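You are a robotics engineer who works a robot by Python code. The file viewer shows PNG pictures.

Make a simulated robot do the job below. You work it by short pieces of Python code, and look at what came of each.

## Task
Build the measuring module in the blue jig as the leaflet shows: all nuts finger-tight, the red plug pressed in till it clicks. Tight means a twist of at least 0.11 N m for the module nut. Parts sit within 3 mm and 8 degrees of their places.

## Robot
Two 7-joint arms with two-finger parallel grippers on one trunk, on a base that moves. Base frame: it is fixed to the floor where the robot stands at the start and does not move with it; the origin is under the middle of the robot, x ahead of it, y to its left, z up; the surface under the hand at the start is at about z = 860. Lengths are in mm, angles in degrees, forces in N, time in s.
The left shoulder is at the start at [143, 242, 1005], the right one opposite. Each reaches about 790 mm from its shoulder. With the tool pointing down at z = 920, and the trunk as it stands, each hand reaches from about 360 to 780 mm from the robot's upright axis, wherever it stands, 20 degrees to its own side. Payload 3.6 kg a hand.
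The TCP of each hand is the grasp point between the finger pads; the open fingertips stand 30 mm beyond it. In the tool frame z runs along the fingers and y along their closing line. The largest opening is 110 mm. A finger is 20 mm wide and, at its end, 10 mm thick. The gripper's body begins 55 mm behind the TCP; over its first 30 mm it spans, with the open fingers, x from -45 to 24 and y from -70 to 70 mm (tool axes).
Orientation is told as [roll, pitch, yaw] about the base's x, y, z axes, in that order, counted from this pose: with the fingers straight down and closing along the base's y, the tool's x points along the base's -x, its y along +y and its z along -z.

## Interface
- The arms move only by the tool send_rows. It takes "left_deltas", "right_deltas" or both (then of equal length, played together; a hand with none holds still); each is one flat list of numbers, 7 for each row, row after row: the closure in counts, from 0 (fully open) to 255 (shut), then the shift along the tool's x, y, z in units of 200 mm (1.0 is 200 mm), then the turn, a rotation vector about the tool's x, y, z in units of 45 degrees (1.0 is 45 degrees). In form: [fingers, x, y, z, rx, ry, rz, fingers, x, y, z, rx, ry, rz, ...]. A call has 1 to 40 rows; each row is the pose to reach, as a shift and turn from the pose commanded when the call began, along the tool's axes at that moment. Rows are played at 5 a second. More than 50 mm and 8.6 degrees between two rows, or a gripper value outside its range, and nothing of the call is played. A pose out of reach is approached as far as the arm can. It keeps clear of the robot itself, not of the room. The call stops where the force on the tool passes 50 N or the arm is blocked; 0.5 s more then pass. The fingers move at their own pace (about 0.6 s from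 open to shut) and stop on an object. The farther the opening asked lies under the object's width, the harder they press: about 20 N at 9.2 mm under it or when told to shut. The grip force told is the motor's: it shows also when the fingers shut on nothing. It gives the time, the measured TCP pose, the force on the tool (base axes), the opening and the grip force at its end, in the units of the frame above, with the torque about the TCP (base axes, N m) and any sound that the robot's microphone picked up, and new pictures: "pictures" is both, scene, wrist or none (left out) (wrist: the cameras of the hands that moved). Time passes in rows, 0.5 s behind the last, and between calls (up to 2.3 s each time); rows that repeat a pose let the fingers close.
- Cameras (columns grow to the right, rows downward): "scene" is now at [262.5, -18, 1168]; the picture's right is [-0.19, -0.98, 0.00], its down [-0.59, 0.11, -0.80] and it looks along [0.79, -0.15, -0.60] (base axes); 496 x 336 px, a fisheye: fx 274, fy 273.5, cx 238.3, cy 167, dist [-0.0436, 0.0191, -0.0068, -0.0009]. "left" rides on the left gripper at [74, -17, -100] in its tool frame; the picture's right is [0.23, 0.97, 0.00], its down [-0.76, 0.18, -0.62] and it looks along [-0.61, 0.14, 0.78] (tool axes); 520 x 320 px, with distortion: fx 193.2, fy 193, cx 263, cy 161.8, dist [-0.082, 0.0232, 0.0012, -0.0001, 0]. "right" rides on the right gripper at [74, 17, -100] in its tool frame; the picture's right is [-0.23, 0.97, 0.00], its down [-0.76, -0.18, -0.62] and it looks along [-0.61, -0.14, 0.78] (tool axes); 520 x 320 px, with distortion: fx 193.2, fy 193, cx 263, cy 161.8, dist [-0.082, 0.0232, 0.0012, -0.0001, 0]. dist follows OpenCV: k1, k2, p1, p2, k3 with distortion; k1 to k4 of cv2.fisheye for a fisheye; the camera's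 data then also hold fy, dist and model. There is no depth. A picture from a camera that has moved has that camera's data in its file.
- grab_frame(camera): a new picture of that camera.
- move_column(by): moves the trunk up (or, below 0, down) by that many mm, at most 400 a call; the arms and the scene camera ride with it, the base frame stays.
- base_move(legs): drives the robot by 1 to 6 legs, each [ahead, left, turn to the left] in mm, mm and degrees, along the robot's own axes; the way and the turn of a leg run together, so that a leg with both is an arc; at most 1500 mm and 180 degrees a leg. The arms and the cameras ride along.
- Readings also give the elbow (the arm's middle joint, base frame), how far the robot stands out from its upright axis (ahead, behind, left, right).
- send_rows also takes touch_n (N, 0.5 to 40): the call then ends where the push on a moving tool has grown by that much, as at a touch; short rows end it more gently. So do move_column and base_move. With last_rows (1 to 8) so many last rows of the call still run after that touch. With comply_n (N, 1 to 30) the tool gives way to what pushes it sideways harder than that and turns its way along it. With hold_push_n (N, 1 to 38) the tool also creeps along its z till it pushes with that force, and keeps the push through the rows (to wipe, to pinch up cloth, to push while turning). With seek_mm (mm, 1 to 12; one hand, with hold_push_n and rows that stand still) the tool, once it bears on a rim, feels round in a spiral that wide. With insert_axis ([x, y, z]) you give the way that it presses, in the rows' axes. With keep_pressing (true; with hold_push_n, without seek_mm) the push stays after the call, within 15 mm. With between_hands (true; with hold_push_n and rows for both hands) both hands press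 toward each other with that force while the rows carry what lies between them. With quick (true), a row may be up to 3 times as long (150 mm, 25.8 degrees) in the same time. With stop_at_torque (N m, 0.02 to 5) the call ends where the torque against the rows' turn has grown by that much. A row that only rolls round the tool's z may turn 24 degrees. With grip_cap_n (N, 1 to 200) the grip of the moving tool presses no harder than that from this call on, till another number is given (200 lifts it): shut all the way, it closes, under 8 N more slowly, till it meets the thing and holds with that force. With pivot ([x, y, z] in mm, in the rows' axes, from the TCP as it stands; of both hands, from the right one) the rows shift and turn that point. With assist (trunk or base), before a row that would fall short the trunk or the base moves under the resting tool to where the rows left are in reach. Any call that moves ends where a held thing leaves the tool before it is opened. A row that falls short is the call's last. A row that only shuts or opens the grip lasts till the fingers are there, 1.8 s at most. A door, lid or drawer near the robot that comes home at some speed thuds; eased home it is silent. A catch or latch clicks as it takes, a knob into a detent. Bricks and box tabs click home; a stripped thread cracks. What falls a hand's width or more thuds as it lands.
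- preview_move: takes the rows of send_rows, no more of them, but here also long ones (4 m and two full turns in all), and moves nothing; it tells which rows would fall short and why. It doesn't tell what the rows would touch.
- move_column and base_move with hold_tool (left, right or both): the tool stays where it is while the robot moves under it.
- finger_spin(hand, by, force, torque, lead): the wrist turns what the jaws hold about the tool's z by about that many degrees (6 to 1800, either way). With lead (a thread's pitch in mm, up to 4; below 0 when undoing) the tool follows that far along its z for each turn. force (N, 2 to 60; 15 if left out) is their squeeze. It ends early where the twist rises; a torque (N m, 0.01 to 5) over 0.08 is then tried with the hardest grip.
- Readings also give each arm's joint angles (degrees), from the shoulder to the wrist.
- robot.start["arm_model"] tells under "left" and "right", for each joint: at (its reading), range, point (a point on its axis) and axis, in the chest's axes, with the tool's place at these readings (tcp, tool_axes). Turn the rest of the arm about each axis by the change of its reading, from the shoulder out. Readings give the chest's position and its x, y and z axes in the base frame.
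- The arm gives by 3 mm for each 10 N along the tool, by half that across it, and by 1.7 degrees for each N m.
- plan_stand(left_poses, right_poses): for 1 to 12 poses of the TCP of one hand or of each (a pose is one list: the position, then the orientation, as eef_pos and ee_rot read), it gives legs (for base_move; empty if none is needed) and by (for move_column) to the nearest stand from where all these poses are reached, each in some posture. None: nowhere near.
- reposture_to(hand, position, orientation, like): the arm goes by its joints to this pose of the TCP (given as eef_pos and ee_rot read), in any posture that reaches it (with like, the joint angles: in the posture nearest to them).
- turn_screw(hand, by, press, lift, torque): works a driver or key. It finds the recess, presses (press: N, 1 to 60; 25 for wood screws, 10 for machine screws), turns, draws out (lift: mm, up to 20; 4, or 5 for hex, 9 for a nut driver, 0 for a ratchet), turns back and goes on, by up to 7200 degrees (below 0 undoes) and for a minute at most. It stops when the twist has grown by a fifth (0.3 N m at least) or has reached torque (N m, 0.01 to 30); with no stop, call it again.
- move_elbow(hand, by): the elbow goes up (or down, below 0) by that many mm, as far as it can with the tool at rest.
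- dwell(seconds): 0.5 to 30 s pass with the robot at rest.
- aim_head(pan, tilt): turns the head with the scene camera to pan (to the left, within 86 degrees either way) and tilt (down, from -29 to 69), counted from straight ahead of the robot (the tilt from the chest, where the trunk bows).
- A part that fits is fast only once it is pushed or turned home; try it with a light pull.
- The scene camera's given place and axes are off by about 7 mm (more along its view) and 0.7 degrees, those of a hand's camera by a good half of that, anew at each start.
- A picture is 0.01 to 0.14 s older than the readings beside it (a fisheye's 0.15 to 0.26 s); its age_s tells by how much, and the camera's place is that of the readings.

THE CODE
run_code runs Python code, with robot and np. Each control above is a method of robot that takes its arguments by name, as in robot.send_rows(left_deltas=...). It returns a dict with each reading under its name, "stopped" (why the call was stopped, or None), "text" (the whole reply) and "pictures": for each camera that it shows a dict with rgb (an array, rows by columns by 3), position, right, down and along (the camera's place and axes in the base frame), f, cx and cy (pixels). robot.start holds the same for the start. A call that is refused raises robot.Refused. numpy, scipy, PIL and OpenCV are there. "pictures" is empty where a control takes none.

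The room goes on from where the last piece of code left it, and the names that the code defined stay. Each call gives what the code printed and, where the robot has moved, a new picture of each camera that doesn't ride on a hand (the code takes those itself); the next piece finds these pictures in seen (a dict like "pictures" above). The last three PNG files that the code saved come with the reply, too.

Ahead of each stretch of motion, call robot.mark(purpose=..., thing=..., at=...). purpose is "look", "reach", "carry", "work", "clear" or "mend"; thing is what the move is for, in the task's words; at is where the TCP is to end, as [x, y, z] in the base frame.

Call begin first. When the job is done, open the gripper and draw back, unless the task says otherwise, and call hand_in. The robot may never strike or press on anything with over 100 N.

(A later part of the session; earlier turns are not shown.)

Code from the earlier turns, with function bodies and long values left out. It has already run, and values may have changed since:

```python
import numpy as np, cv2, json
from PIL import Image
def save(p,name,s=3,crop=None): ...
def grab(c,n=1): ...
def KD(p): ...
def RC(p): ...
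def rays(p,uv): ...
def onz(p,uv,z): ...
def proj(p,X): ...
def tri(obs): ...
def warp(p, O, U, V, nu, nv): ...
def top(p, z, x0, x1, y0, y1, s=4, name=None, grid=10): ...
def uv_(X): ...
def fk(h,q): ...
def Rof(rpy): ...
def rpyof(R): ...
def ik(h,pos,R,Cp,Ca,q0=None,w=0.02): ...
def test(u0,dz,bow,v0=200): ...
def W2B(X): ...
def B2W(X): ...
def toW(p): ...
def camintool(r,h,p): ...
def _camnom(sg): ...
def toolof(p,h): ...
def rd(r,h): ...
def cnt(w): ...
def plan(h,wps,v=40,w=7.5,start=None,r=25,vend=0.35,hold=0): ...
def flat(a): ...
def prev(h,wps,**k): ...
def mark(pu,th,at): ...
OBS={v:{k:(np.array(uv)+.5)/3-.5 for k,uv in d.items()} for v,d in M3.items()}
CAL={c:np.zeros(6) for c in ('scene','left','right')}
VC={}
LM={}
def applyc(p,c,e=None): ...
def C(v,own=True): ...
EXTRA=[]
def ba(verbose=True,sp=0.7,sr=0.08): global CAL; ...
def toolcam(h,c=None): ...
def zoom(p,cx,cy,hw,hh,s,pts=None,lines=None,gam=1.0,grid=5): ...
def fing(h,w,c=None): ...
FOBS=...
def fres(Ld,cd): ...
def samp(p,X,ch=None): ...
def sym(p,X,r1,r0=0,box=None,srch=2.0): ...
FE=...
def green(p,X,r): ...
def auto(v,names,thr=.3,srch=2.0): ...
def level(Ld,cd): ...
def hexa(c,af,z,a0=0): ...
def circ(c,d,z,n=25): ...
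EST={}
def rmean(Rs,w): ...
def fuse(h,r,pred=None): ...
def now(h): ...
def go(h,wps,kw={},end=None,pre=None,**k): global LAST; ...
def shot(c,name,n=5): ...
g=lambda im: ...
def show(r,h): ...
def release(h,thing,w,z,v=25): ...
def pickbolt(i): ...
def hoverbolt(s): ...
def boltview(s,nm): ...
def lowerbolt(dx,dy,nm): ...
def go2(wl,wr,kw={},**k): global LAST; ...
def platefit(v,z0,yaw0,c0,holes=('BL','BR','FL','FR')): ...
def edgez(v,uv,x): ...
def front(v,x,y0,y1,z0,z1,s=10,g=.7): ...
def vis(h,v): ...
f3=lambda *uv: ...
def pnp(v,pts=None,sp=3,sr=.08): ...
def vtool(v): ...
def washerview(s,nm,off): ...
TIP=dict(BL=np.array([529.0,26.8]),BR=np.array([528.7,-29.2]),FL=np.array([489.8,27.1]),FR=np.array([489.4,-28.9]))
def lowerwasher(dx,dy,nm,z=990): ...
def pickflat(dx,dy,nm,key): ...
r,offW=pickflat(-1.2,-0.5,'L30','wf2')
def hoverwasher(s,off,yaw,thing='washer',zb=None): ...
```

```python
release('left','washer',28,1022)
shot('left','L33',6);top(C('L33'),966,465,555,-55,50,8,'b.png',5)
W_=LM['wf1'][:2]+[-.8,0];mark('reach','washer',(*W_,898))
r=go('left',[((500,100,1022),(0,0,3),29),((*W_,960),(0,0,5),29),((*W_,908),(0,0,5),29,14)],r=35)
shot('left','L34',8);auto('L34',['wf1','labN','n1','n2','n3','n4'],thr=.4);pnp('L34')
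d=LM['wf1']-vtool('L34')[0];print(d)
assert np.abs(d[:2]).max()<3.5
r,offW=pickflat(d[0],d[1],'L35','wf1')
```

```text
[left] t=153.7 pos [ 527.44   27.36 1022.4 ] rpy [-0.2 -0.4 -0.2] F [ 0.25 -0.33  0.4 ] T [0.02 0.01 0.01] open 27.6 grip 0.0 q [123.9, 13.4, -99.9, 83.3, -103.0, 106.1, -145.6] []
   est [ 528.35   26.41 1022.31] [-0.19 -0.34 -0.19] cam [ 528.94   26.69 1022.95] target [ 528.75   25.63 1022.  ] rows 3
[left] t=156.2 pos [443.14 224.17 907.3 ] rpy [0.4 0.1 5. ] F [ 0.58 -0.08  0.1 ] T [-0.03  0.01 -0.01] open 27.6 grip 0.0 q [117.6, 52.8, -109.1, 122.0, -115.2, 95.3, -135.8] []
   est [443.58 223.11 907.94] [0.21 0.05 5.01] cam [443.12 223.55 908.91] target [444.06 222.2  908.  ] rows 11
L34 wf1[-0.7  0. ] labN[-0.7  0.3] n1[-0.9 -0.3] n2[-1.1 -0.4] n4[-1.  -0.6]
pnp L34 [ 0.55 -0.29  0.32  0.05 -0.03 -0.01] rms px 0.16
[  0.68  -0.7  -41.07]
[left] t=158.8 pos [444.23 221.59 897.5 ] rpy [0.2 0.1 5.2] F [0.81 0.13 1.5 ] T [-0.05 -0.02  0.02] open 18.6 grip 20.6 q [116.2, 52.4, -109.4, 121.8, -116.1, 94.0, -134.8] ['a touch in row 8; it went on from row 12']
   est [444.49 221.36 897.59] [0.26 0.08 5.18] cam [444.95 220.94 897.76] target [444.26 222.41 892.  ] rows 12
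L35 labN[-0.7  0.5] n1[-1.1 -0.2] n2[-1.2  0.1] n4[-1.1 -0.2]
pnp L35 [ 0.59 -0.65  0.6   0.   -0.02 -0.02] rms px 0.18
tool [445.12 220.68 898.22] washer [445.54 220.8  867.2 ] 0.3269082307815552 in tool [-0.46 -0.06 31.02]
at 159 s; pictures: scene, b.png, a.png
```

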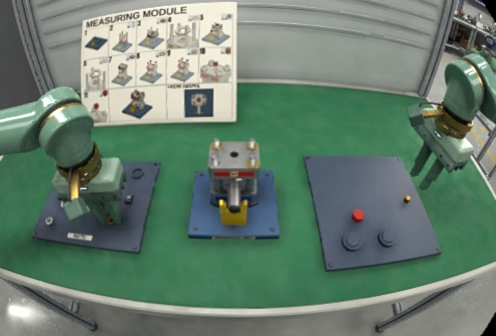

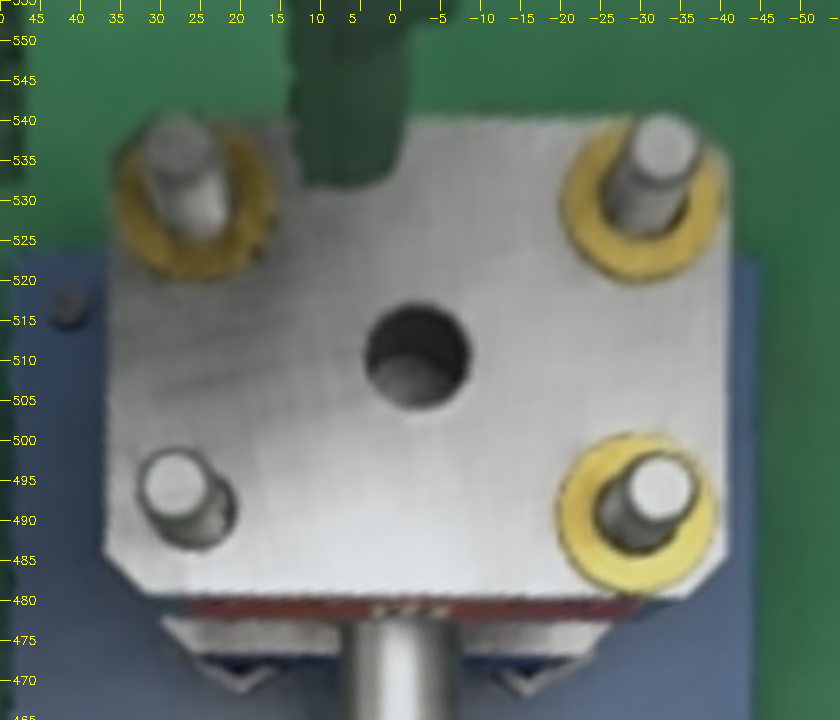

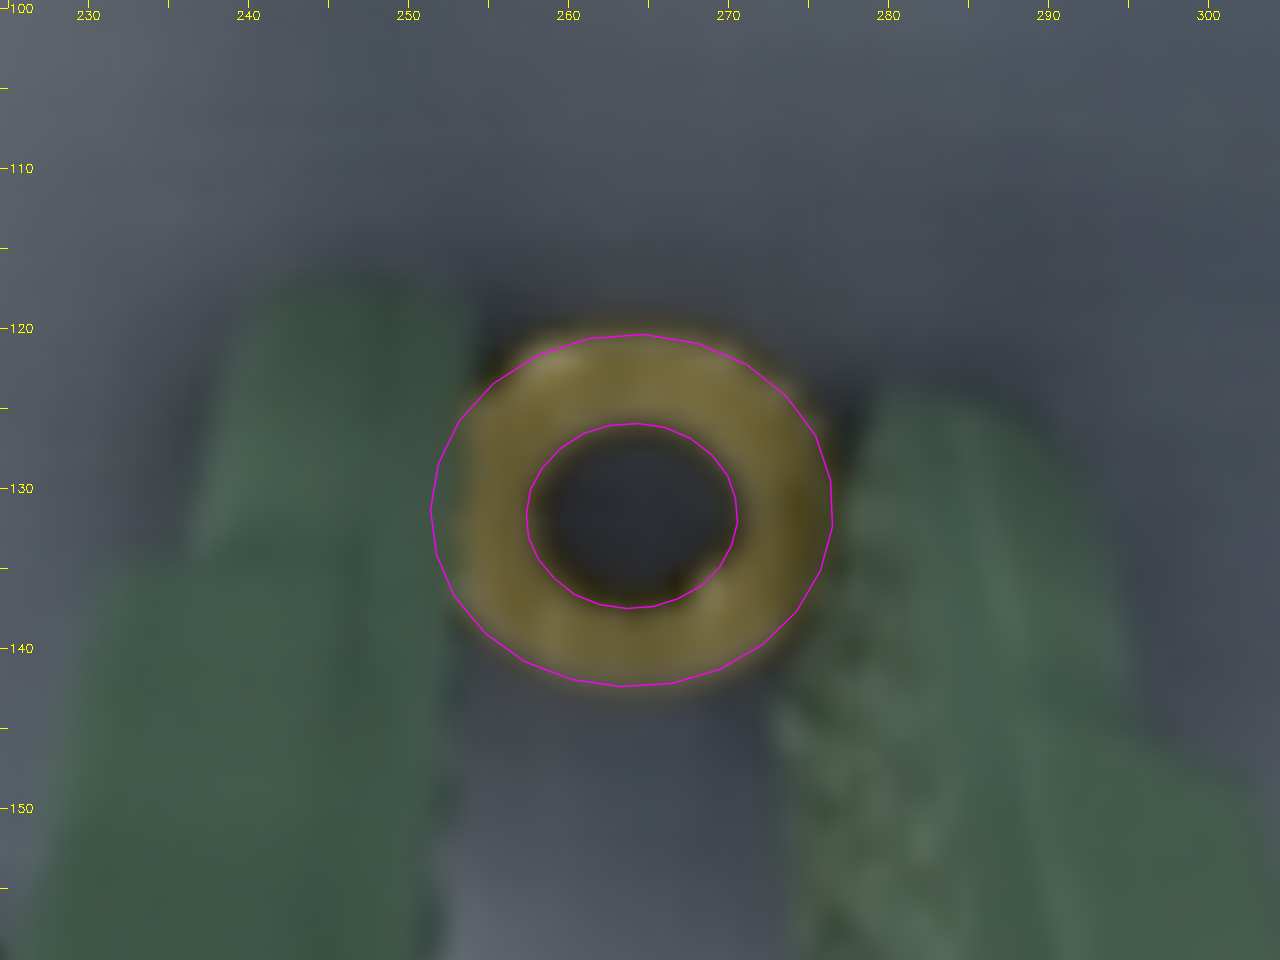

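```python
TIP=dict(BL=np.array([529.4,26.4]),BR=np.array([529.2,-29.5]),FL=np.array([490.2,26.7]),FR=np.array([490.0,-29.3]))
r=hoverwasher('FL',offW,5);washerview('FL','L36',offW)
```

```text
[left] t=161.5 pos [ 489.6   26.4 1016.5] rpy [0.1 0.  5.2] F [0.26 0.66 0.4 ] T [0.01 0.05 0.  ] open 18.6 grip 19.2 q [123.6, 16.0, -98.0, 93.4, -103.7, 105.3, -132.2] []
   est [ 489.74   26.65 1015.6 ] [ 0.04 -0.    5.1 ] cam [ 489.96   26.89 1014.72] target [ 489.74   26.72 1015.32] rows 12
washer [490.66  26.27 984.58] 0.5 pred [490.19  26.65 984.58]
hole [511.14  -1.57 963.7 ] 0.32
at 162 s; pictures: scene, a.png, b.png
```

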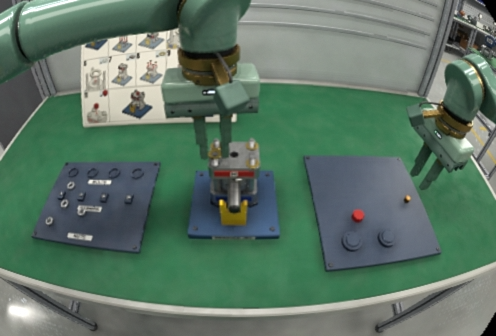

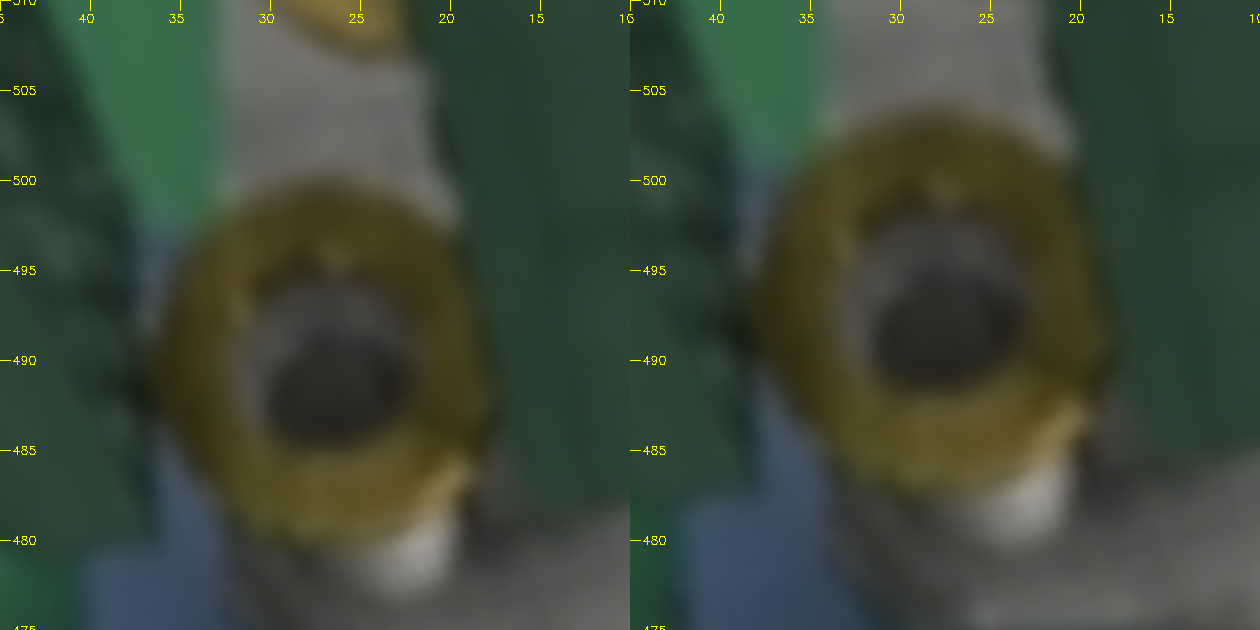

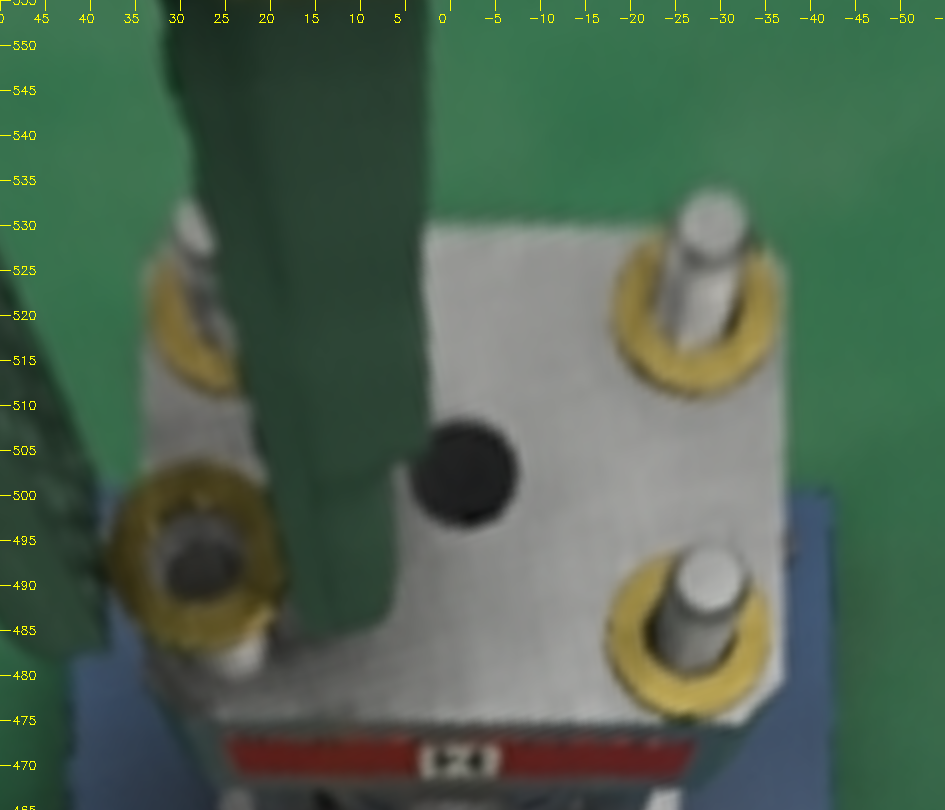

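```python
r=lowerwasher(0.6,0.4,'L37',992)
def nutfit(v,k,z=None):
    p=C(v);X=LM[k].copy();X[2]=873.3 if z is None else z
    Y,c=sym(p,X,8,0);a=np.radians(np.arange(0,360,3.));out=0
    for rr in (8.6,9.0,9.4):
        g=samp(p,Y+np.c_[rr*np.cos(a),rr*np.sin(a),0*a]).mean(1);out+=(g*np.exp(6j*a)).sum()
    return Y,np.degrees(np.angle(out))/6
for k in ('n1','n2','n3','n4'): print(k,[(v,round(nutfit(v,k)[1],1)) for v in ('L4','L17','L18','L19','L25')],LM[k])
ims=[top(C(v),873.3,405,540,270,385,7,None,10) for v in ('L4','L25')];Image.fromarray(np.hstack(ims)).save('b.png')
```

```text
[left] t=164.3 pos [491.25  27.64 997.4 ] rpy [ 0.1 -0.1  5.1] F [-0.68  0.58  1.8 ] T [-0.03  0.06 -0.05] open 18.6 grip 20.0 q [121.6, 16.3, -98.8, 94.3, -104.7, 103.3, -130.8] ["stopped in row 12 (left hand): the force on the tool changed by as much as was asked; the commanded pose now lies on the row's line, as far along as the tool got"]
   est [491.14  27.84 997.47] [ 0.1  -0.08  5.11] cam [490.94  28.18 997.6 ] target [490.34  27.05 992.  ] rows 12
n1 [('L4', np.float64(-10.2)), ('L17', np.float64(-14.3)), ('L18', np.float64(-13.8)), ('L19', np.float64(-13.3)), ('L25', np.float64(-11.9))] [455.05 290.22 872.92]
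n2 [('L4', np.float64(-24.8)), ('L17', np.float64(-24.5)), ('L18', np.float64(-26.1)), ('L19', np.float64(-24.3)), ('L25', np.float64(-26.1))] [470.83 340.59 873.31]
n3 [('L4', np.float64(-29.4)), ('L17', np.float64(-25.5)), ('L18', np.float64(-26.9)), ('L19', np.float64(-27.9)), ('L25', np.float64(-23.5))] [518.63 344.59 873.67]
n4 [('L4', np.float64(7.2)), ('L17', np.float64(7.2)), ('L18', np.float64(6.2)), ('L19', np.float64(6.8)), ('L25', np.float64(6.6))] [425.99 363.09 872.78]
at 164 s; pictures: scene, a.png, b.png
```

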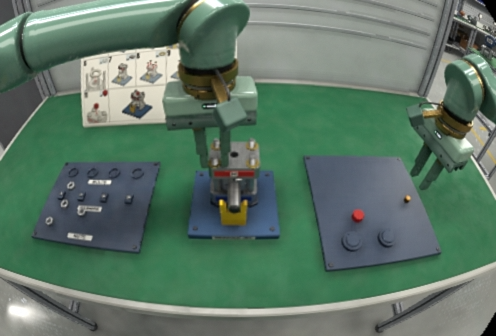

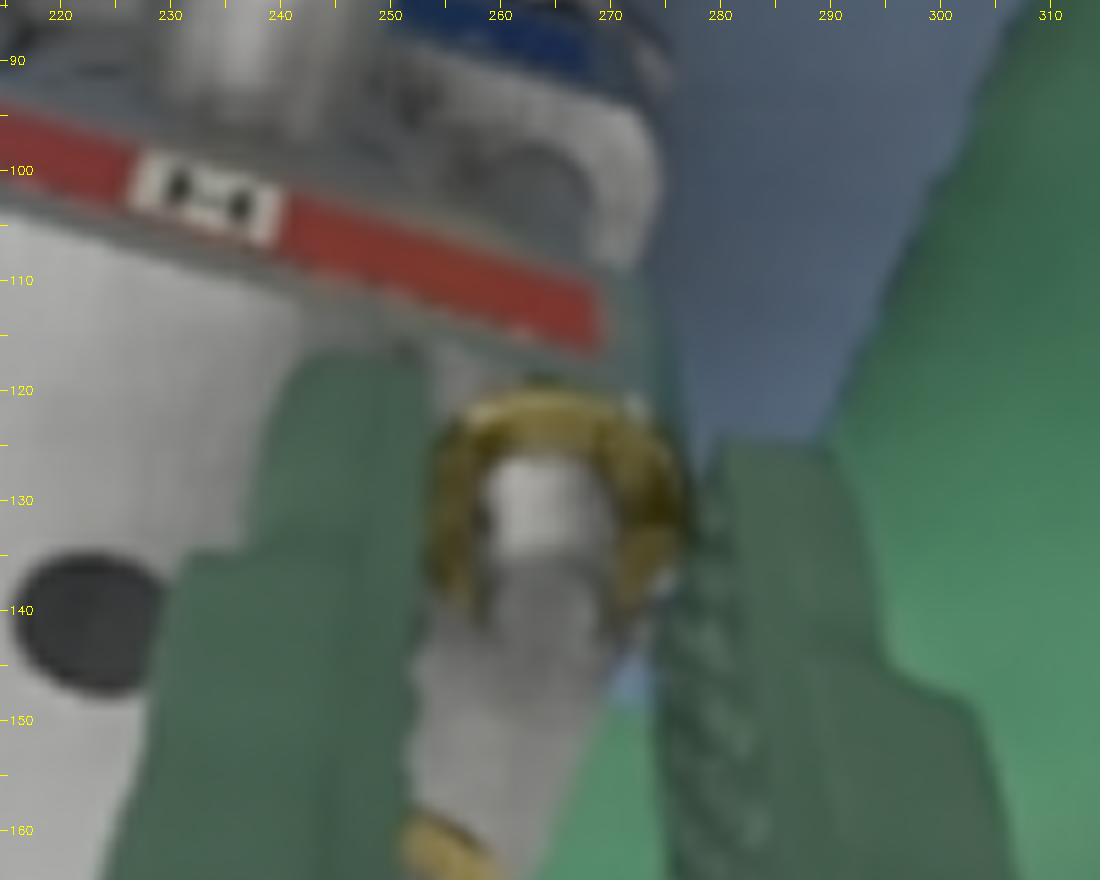

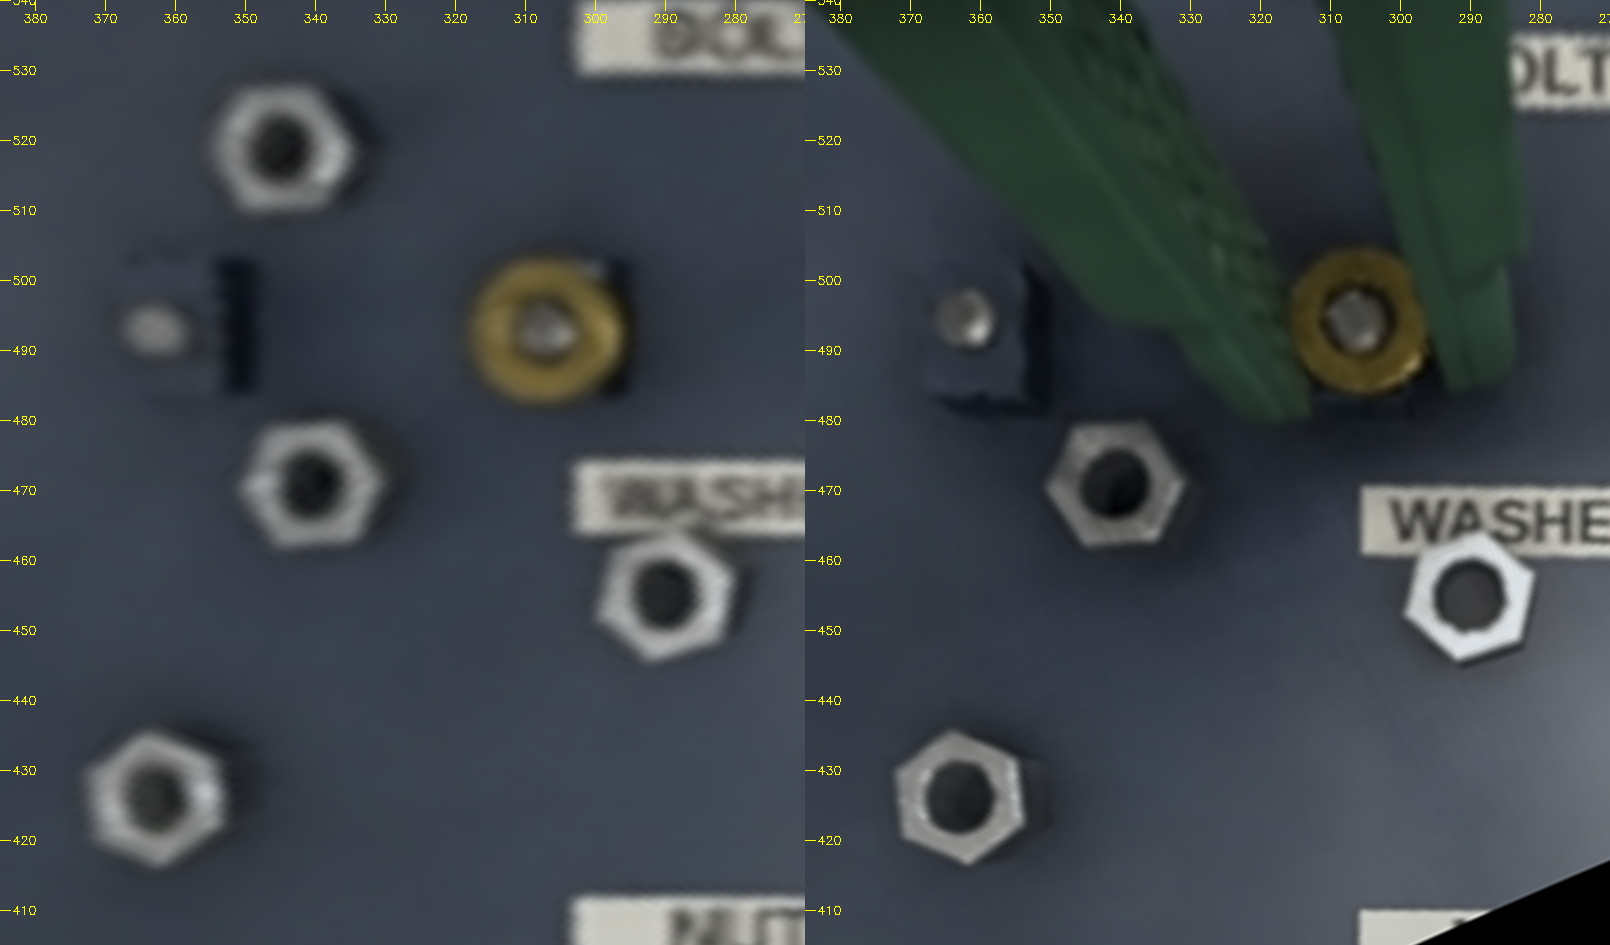

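```python
release('left','washer',28,1022)
shot('left','L38',6);top(C('L38'),966,465,555,-55,50,8,'b.png',5)
def tonut(k,yaw):
    N=LM[k][:2];t,R=EST['left'];y0=rpyof(R)[2];dy=(yaw-y0+180)%360-180;mark('reach','nut',(*N,899.5))
    return go('left',[((t[0]-10,110,1022),(0,0,y0+dy*.3),26),((*N,965),(0,0,y0+dy*.85),26),((*N,916),(0,0,yaw),26,14)],r=35)
def nutview(k,nm,others):
    shot('left',nm,8);p=C(nm);Y,a=nutfit(nm,k);t,R=EST['left'];print('nut',Y,'corner',a,'hand',t,rpyof(R),'delta',Y-t)
    x0,y0=int(Y[0]//5*5)-30,int(Y[1]//5*5)-30
    top(p,873.3,x0,x0+65,y0,y0+65,12,'a.png',5);return Y,a
tonut('n1',108);Y,a=nutview('n1','L39',[])
auto('L39',['labN','labB','n1','n2','n3','n4'],thr=.4);pnp('L39');print(vtool('L39')[0],LM['n1'])
```

```text
[left] t=165.4 pos [ 489.64   28.37 1020.7 ] rpy [0.1 0.  5.1] F [-0.16  0.37  0.2 ] T [-0.01  0.02 -0.02] open 27.7 grip 0.1 q [124.3, 15.9, -98.1, 92.9, -103.1, 105.7, -132.9] []
   est [ 490.57   27.77 1021.44] [ 0.12 -0.02  5.12] cam [ 490.77   26.55 1021.34] target [ 491.14   27.84 1022.  ] rows 2
[left] t=169.2 pos [455.74 290.46 914.8 ] rpy [  0.1   0.1 107.6] F [-0.25 -1.19  0.3 ] T [0.03 0.01 0.02] open 26.9 grip 0.0 q [113.1, 63.6, -102.5, 118.8, -119.4, 102.4, -49.3] []
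   est [455.38 290.26 915.33] [  0.05   0.04 107.8 ] cam [455.6  289.98 914.58] target [455.05 290.22 916.  ] rows 17
nut [453.06 291.41 873.3 ] corner -12.033455852491393 hand [455.38 290.26 915.33] [  0.05   0.04 107.8 ] delta [ -2.33   1.15 -42.03]
L39 (labN x 0.41) labB[-1.6  1.7] n1[-2.1  1.4] n3[-1.6  2.1]
pnp L39 [ 1.81 -1.13 -1.   -0.01  0.02 -0.04] rms px 0.12
[457.21 289.14 914.34] [455.05 290.22 872.92]
at 169 s; pictures: scene, b.png, a.png
```

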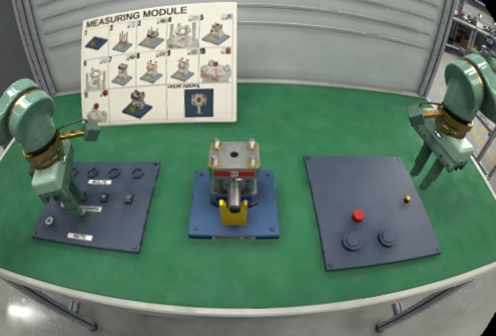

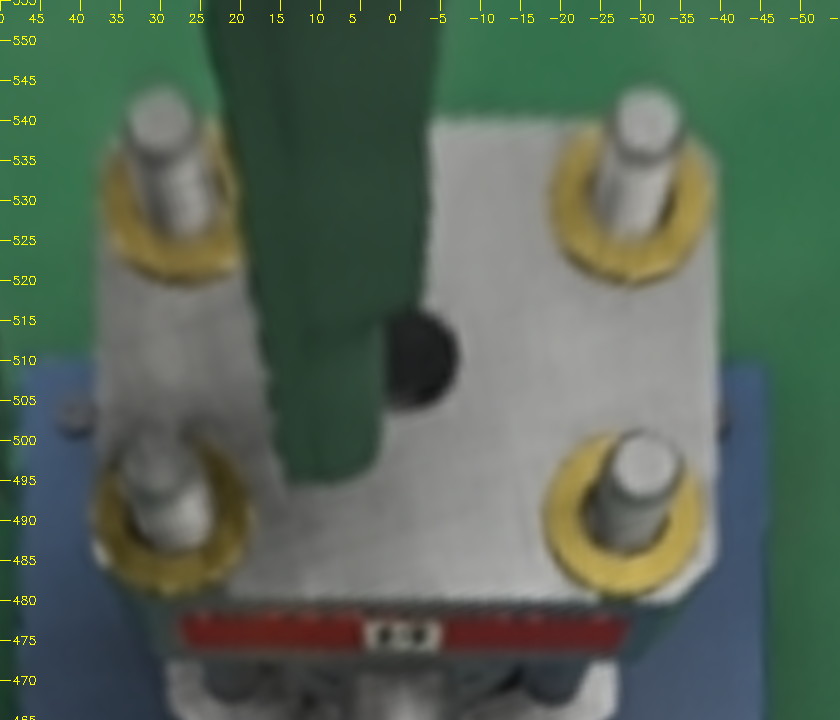

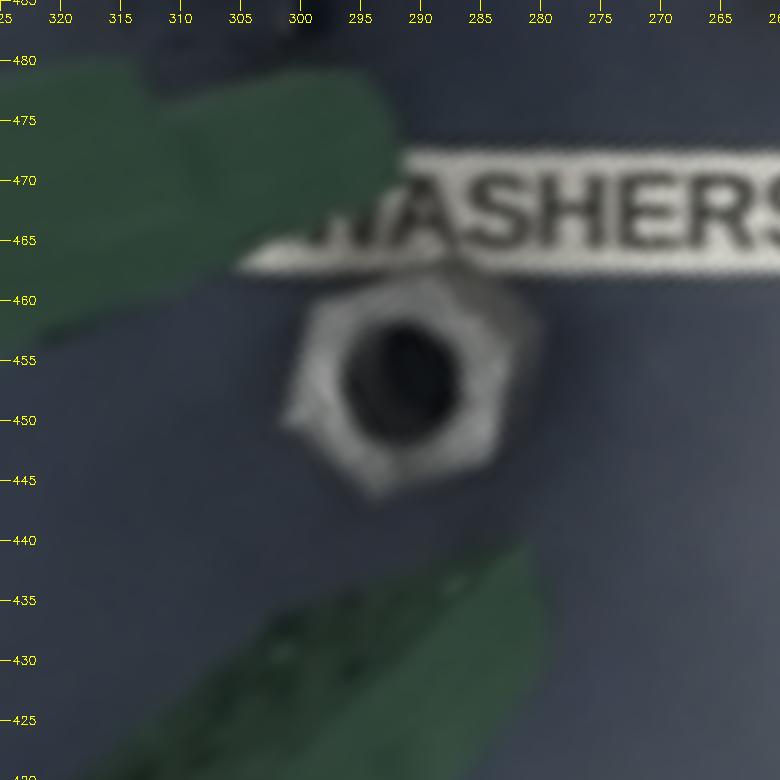

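```python
import time
for v in ('R18','R19','R20'): auto(v,['wf1','wf2','labN','labB','n1','n2','n3','n4','ring2'],thr=.35,srch=3)
OBS['R18'].update(jBL=f3(618,195),jBR=f3(913,122),lBR=f3(378,173));OBS['R19'].update(jBL=f3(552,243),jBR=f3(954,146),lBR=f3(236,214))
auto('R21',['ring2','BBL','BBR','BFL','BFR','BC'],srch=3);auto('R26',['BBL','BBR','BFL','BFR','BC'],srch=3)
OBS['R28']=dict(jFL=f3(550,155),jBL=f3(849,69));OBS['R29']=dict(jFL=f3(508,177),jBL=f3(863,78));OBS['L6'].update(jBR=f3(679,279))
for v in ('L13','R16'): OBS.pop(v,None)
for v in list(OBS):
    if len(OBS[v])<2: OBS.pop(v)
GAP=0
def fres(Ld,cd):
    o=[]
    for h,L in FOBS.items():
        A=np.array(L);w=np.where(A[:,0]<30,26.1,A[:,0])+GAP
        o.append(((proj(toolcam(h,cd[h]),np.c_[9.3*A[:,2],w*A[:,1]/2,np.full(len(A),30)])-A[:,3:])/0.6).ravel())
    return np.concatenate(o)
EXTRA[:]=[fres,level]
t0=time.time()
for GAP in (0,2.0):
    ba(False);print('GAP',GAP,'fing rms',np.sqrt((fres(None,CAL)**2).mean()),'cam L',toolcam('left')['position'],'R',toolcam('right')['position'],'VC rms',np.sqrt(np.mean([VC[v][:3]**2 for v in OBS if v[0]!='S'])),'washer top below TCP',vtool('L30')[0][2]-LM['wf2'][2],vtool('L35')[0][2]-LM['wf1'][2],time.time()-t0)
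```

```text
R18 wf1[-2.6  1. ] wf2[-2.4  0.3] labN[-2.6  1.6] labB[-2.   0.1] (n1 x 0.35) n2[-1.7  0.8] n3[-1.6  0.1] ring2[-4.3 -1.4]
R19 wf1[-3.3  0.4] wf2[-3.1  0.2] labN[-3.4  1. ] labB[-2.9 -0. ] n1[-3.2  0.1] n2[-3.3 -0. ] n4[-4.2  1.1] (ring2 x 0.02)
R20 wf1[-2.6  1.1] wf2[-2.4  0.5] labN[-2.4  1.1] labB[-2.1  0.2] (n1 x 0.42) n2[-2.2  0.3] n3[-1.7  0.2] ring2[-3.8 -1. ]
R21 ring2[-1.4 -0.2] BBL[-1.3  0.1] BBR[-1.2  0.1] BFL[-1.2  0.1] BFR[-1.1 -0.2] BC[-1.2  0.1]
R26 BBL[-0.7  0.6] BBR[-0.6  0.3] BFL[-0.6  0.1] BFR[-0.7  0.1] BC[-0.7  0.3]
scene [ 6.87  0.62  1.22 -0.11  0.07 -0.22] +- [0.66 0.77 0.52 0.09 0.07 0.06]
left [-1.51  1.71 -3.61  0.01  0.15  0.27] +- [0.23 0.29 0.39 0.08 0.06 0.05]
right [ 4.22  0.75 -5.65 -0.1   0.24 -0.32] +- [0.22 0.29 0.35 0.06 0.05 0.04]
GAP 0 fing rms 1.246312710698755 cam L [  74.55  -18.78 -103.89] R [  75.91   21.87 -104.88] VC rms 0.4671988375349292 washer top below TCP 29.715916300187246 29.75475224551576 25.535654067993164
scene [ 6.98 -0.09  0.19 -0.1   0.05 -0.25] +- [0.66 0.77 0.52 0.09 0.07 0.06]
left [-1.48  2.03 -5.14 -0.02  0.17  0.24] +- [0.23 0.29 0.39 0.08 0.06 0.05]
right [ 4.2   1.16 -6.91 -0.14  0.26 -0.35] +- [0.22 0.29 0.35 0.06 0.05 0.04]
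GAP 2.0 fing rms 0.6684620486781805 cam L [  75.25  -18.91 -105.28] R [  76.37   21.96 -106.12] VC rms 0.43717786321137225 washer top below TCP 28.32224455601056 28.35534306717875 41.22016453742981
at 169 s; pictures: none, as the robot has not moved
```

```python
print({k:LM[k].round(1) for k in ('n1','n2','n3','n4','wf1','labN','BC','jFL')})
for s in TIP: LM['t'+s]=np.r_[TIP[s],980.5];FE['t'+s]=dict(r1=4.6)
LM['hole']=np.array([509.6,-1.4,967]);FE['hole']=dict(r1=9)
def green(p,X,r): return 0
for v,ks in {'L21':['tBL','tFR','hole'],'L24':['tBL','tFR','hole'],'L31':['tBR','tFR','tFL','hole'],'L33':['tBR','tFR','tFL','hole'],'L36':['tBR','tFR'],'L38':['tBR','tFR','tBL'],'R30':['tBR','tFR','tBL','tFL','hole'],'S17':['hole']}.items(): auto(v,ks,thr=.45,srch=2)
OBS.pop('S17')
OBS['R29'].update(tFL=f3(643,384),tFR=f3(723,571),tBR=f3(874,546),hole=f3(773,438))
ba(False)
print({k:LM[k].round(2) for k in ('tBL','tBR','tFL','tFR','hole','n1','n2','n3','n4')})
for v in ('L21','L24','L31','L33','L36','L38','R29','R30','L39'): print(v,VC[v])
print(vtool('L39')[0],LM['n1']-vtool('L39')[0])
```

```text
{'n1': array([453.4, 290. , 875. ]), 'n2': array([469.1, 340.6, 875.4]), 'n3': array([517.1, 344.8, 875.5]), 'n4': array([424.3, 363. , 875. ]), 'wf1': array([443.4, 222. , 869.6]), 'labN': array([402.2, 279.6, 868. ]), 'BC': array([ 569.9, -326. ,  891.6]), 'jFL': array([431.4,  62.5, 874. ])}
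L21 tBL[-1.9 -1.1] tFR[-1.   0.3] hole[-0.4  0.8]
L24 (tBL x 0.52) tFR[-1.3  0.6] hole[-0.8  0.6]
L31 tBR[-0.4 -0.3] tFR[-0.6 -0.2] tFL[-0.8 -0.2] hole[ 0.2 -0.6]
L33 tBR[-0.1 -0.4] tFR[-0.2 -0.2] tFL[-0.  -0.2] hole[ 0.6 -1. ]
L36 tBR[-0.3  0.3] (tFR x 0.53)
L38 tBR[-0.1  1. ] (tFR x 0.52) tBL[-0.   1.2]
R30 tBR[-0.9  0.7] tFR[-1.1  0.8] (tBL x 0.54) (tFL x 0.54) hole[-0.5  1.7]
S17 hole[-1.1  0.5]
scene [ 6.97 -0.1   0.2  -0.1   0.05 -0.24] +- [0.65 0.77 0.52 0.09 0.07 0.06]
left [-1.47  2.07 -5.13 -0.01  0.17  0.25] +- [0.23 0.29 0.38 0.08 0.06 0.05]
right [ 4.22  1.17 -6.86 -0.13  0.26 -0.35] +- [0.22 0.29 0.34 0.06 0.05 0.04]
{'tBL': array([529.31,  26.78, 978.86]), 'tBR': array([528.88, -29.27, 980.15]), 'tFL': array([489.66,  27.24, 980.18]), 'tFR': array([489.39, -28.8 , 980.67]), 'hole': array([509.7 ,  -0.67, 966.63]), 'n1': array([453.43, 290.  , 875.04]), 'n2': array([469.05, 340.6 , 875.41]), 'n3': array([517.07, 344.79, 875.52]), 'n4': array([424.26, 362.98, 875.  ])}
L21 [ 0.28  0.04  0.4   0.01 -0.02 -0.02]
L24 [ 0.64 -0.13  0.2  -0.   -0.02 -0.01]
L31 [ 0.06  0.59 -0.04  0.03  0.   -0.01]
L33 [-0.45  0.65  0.1   0.02  0.01  0.03]
L36 [-0.14 -0.02 -0.11  0.    0.01 -0.  ]
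L38 [-0.33 -0.68 -0.42 -0.04  0.02 -0.  ]
R29 [ 0.47  0.2   0.13  0.01 -0.04 -0.02]
R30 [ 0.46 -0.4  -0.01 -0.01 -0.01  0.01]
L39 [-0.21 -0.36 -0.56 -0.02  0.02 -0.02]
[455.17 289.86 914.76] [ -1.74   0.14 -39.71]
at 169 s; pictures: none, as the robot has not moved
```

```python
TIP={s:LM['t'+s][:2].copy() for s in TIP};TIP['BL']=np.array([529.1,26.9]);ZT=980.3;ZN=875.3
def nutfit(v,X):
    p=C(v);Y,c=sym(p,X,7.5,0);a=np.radians(np.arange(0,360,3.));out=0
    for rr in (8.6,9.0,9.4):
        g=samp(p,Y+np.c_[rr*np.cos(a),rr*np.sin(a),0*a]).mean(1);out+=(g*np.exp(6j*a)).sum()
    return Y,np.degrees(np.angle(out))/6,c
def gripnut(d,yaw,nm):
    t=EST['left'][0];tg=t+d;mark('reach','nut',tg)
    r=go('left',[((tg[0],tg[1],t[2]-5),(0,0,yaw),25,5),(tg,None,None,6)],end=0,r=2)
    shot('left',nm,8);p=C(nm);t,R=EST['left'];Y,a,c=nutfit(nm,t+R@[0,0,23.6]);off=R.T@(Y-t);print('in tool',off,a,c)
    Image.fromarray(zoom(p,265,135,40,30,16,lines=[proj(p,hexa(Y,17,Y[2],rpyof(R)[2])),proj(p,circ(Y,10.5,Y[2]))],gam=.7)).save('a.png');return r,off
r,offN=gripnut(np.array([-1.75,0.15,898.9-914.76]),108,'L40')
auto('L40',['labB','n3','n2'],thr=.4);pnp('L40');print(vtool('L40')[0])
```

```text
[left] t=170.9 pos [452.36 290.22 899.1 ] rpy [  0.3  -0.1 107.9] F [ 0.01 -0.54 -0.1 ] T [-0.01  0.01 -0.02] open 16.3 grip 20.0 q [110.8, 63.7, -102.9, 119.0, -120.5, 100.2, -47.6] []
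   est [453.41 290.46 899.21] [  0.14  -0.03 107.98] cam [454.72 291.03 898.76] target [453.63 290.41 899.47] rows 7
in tool [-0.04 -0.06 23.6 ] -11.060453511264209 0.07154340296983719
L40 labB[0.3 0.8] n3[0.2 1.2] (n2 x 0.56)
pnp L40 [-0.07 -0.53 -0.65 -0.   -0.    0.  ] rms px 0.01
[453.34 289.93 898.56]
at 171 s; pictures: scene, a.png
```

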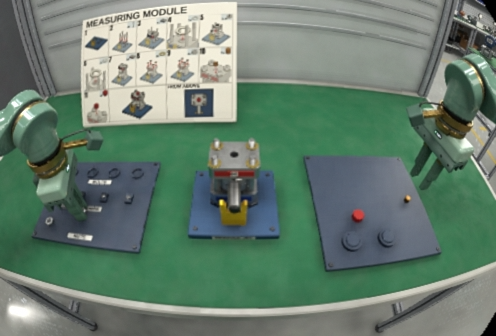

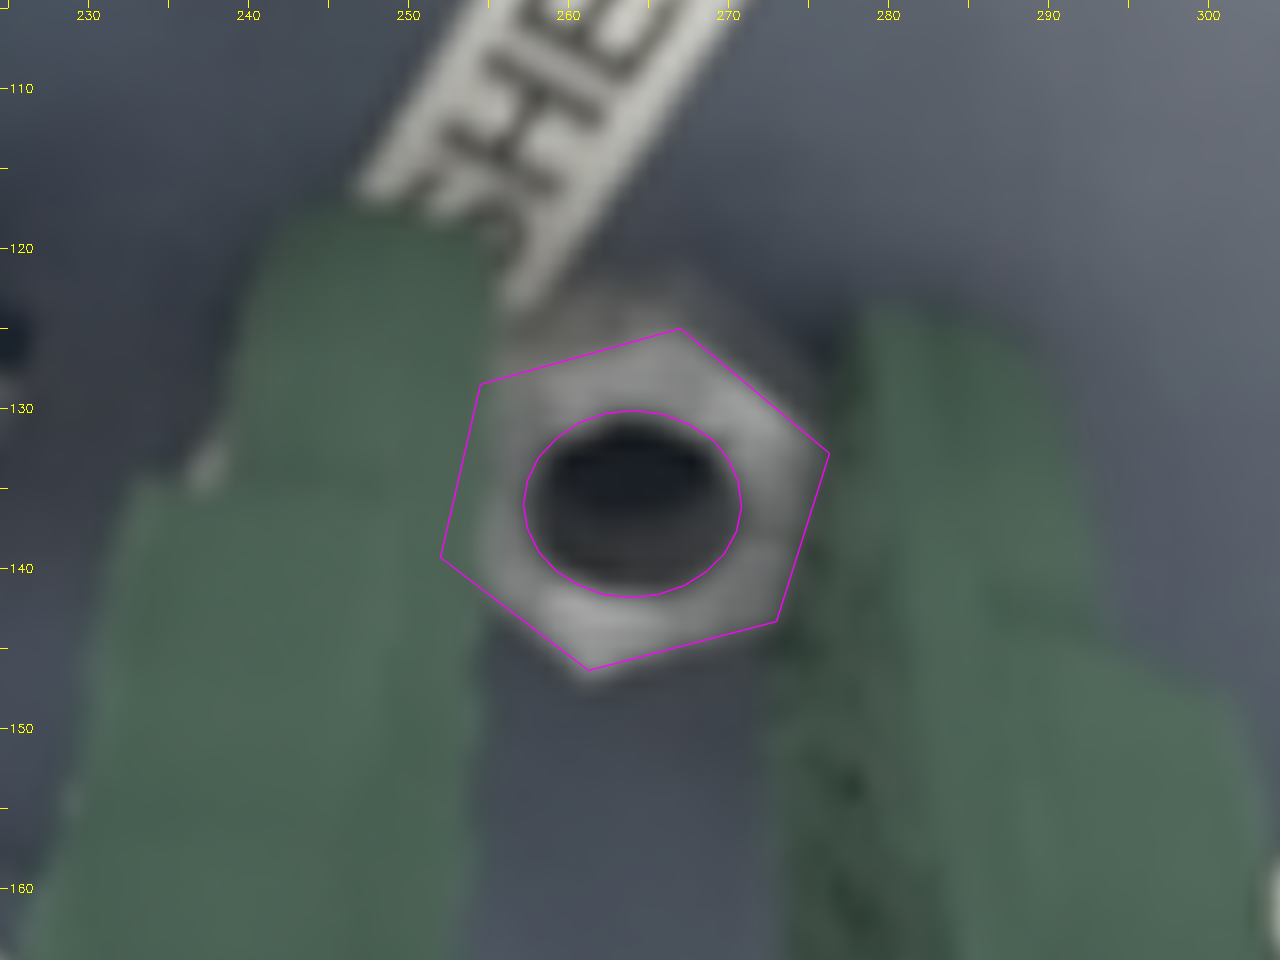

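```python
def hovernut(s,off,yaw):
    t,R=EST['left'];y0=rpyof(R)[2]%360;dy=yaw-y0;tg=TIP[s]-(Rof([0,0,yaw])@off)[:2];zh=1015
    mark('carry','nut',(*tg,1009));d=(t[:2]-tg)/np.linalg.norm(t[:2]-tg)
    wps=[((t[0],t[1],t[2]+24),None,None,12),((*(t[:2]-d*50),990),(0,0,y0+dy*.3),None),((*(tg+d*80),zh+14),(0,0,y0+dy*.85),None),((*tg,zh+14),(0,0,yaw),None,30),((*tg,zh),(0,0,yaw),None,8)]
    rows,_=plan('left',wps,r=16);pv=robot.preview_move(left_deltas=flat(rows))['text'];print(pv);assert 'every row' in pv
    return go('left',wps,r=16)
def modview(nm,s,ks=None):
    shot('left',nm,8);p=C(nm);t,R=EST['left']
    auto(nm,ks or ['t'+k for k in TIP if k!=s]+['hole'],thr=.35,srch=2)
    print('hand',t);S=TIP[s];top(p,ZT,465,555,-55,50,9,'b.png',5)
    L=[proj(p,circ(LM['t'+k],7.5,ZT)) for k in TIP]
    Image.fromarray(zoom(p,265,125,50,40,11,lines=L,gam=.7)).save('a.png')
r=hovernut('BR',offN,180);modview('L41','BR')
```

```text
every row is in reach
[left] t=174.4 pos [ 528.68  -29.58 1016.1 ] rpy [  0.2   0.2 180. ] F [0.  0.  0.6] T [-0.01 -0.01  0.01] open 16.4 grip 19.8 q [114.4, 3.8, -87.6, 73.8, -119.7, 118.0, 31.5] []
   est [ 528.77  -29.71 1015.36] [   0.11    0.11 -179.97] cam [ 528.5   -30.93 1014.95] target [ 528.93  -29.32 1015.  ] rows 16
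L41 (tBL x 0.45) tFL[-0.4  0.6] (tFR x 0.46) hole[-0.2 -0.6]
hand [ 528.77  -29.71 1015.36]
at 174 s; pictures: scene, b.png, a.png
```

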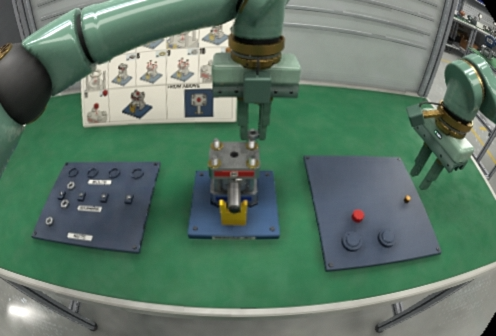

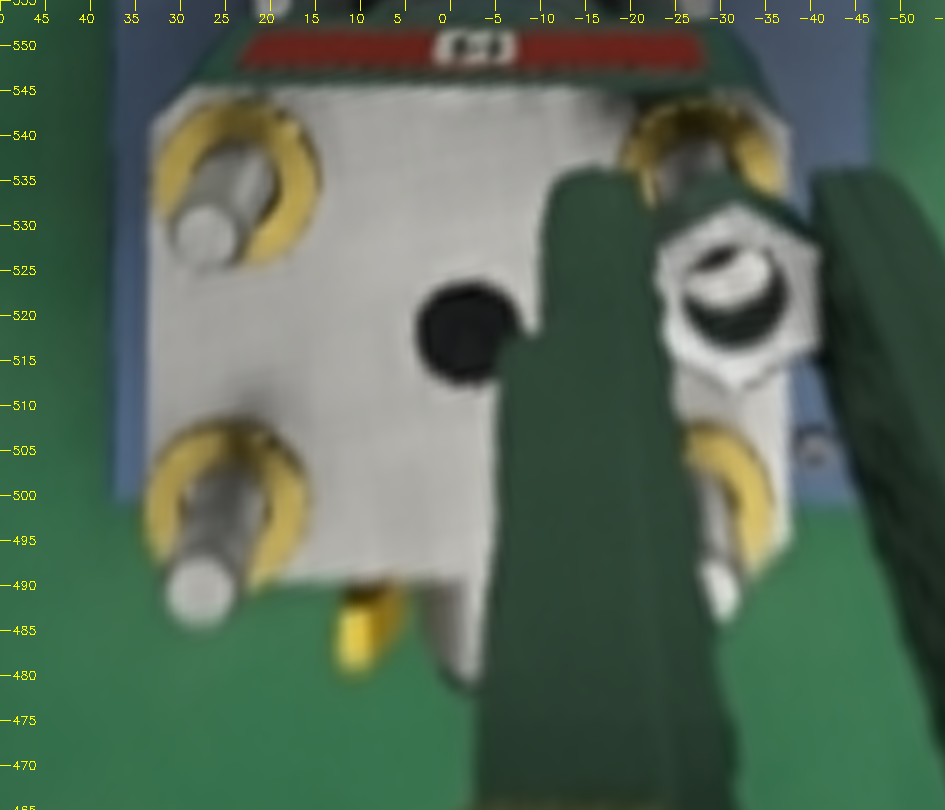

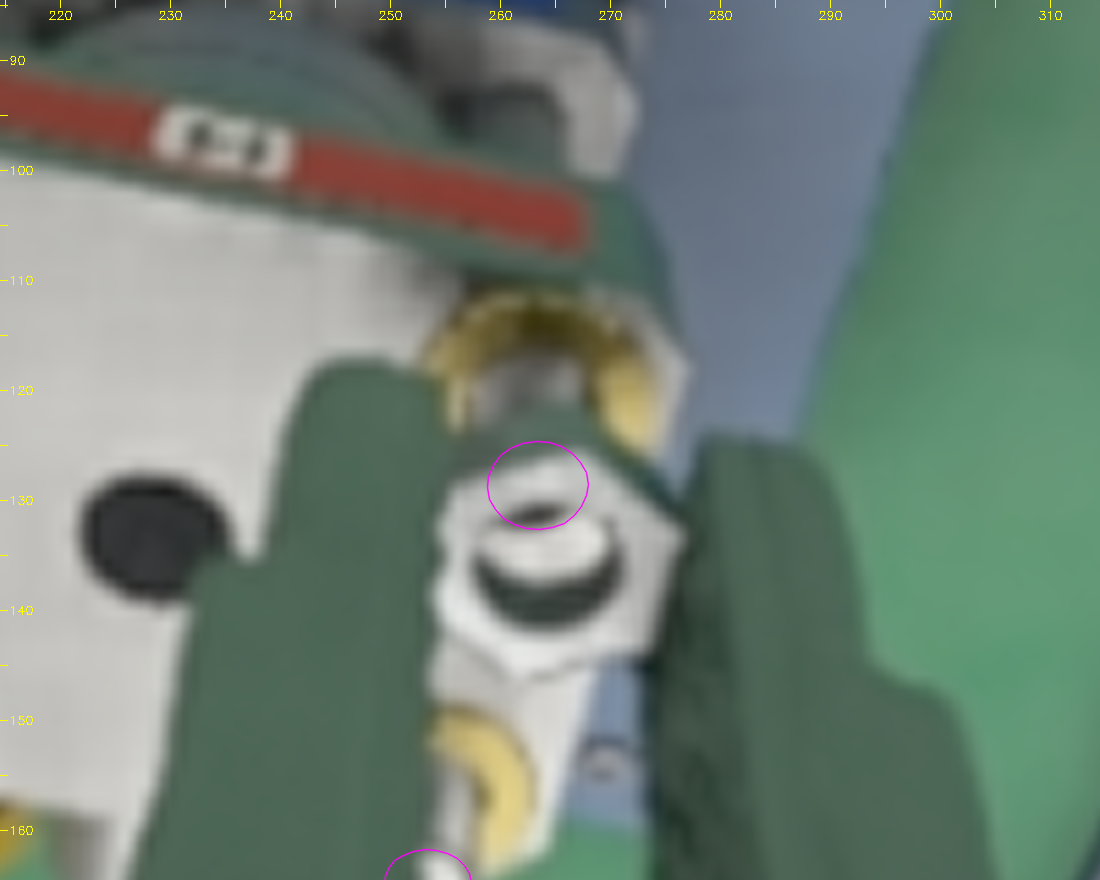

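```python
def setnut(dx,dy,nm):
    t=EST['left'][0];tg=t[:2]+[dx,dy];mark('carry','nut',(*tg,1008))
    r=go('left',[((*tg,t[2]-1.2),None,None,1.4),((*tg,1001),None,None,1.5)],kw=dict(touch_n=3),r=.4)
    p=shot('left',nm,6);Image.fromarray(zoom(p,265,130,40,32,14,gam=.8)).save('a.png');return r
r=setnut(-0.2,0.8,'L42')
```

```text
[left] t=176.9 pos [ 528.66  -28.5  1005.6 ] rpy [  0.1   0.2 180. ] F [-1.4   1.25 -1.3 ] T [0.06 0.09 0.  ] open 16.4 grip 20.0 q [113.3, 4.1, -88.0, 74.5, -120.0, 117.0, 32.2] ["stopped in row 10 (left hand): the force on the tool changed by as much as was asked; the commanded pose now lies on the row's line, as far along as the tool got"]
   est [ 528.65  -28.51 1005.34] [   0.12    0.23 -179.99] cam [ 528.62  -28.54 1004.88] target [ 528.57  -28.91 1001.  ] rows 12
at 177 s; pictures: scene, a.png
```

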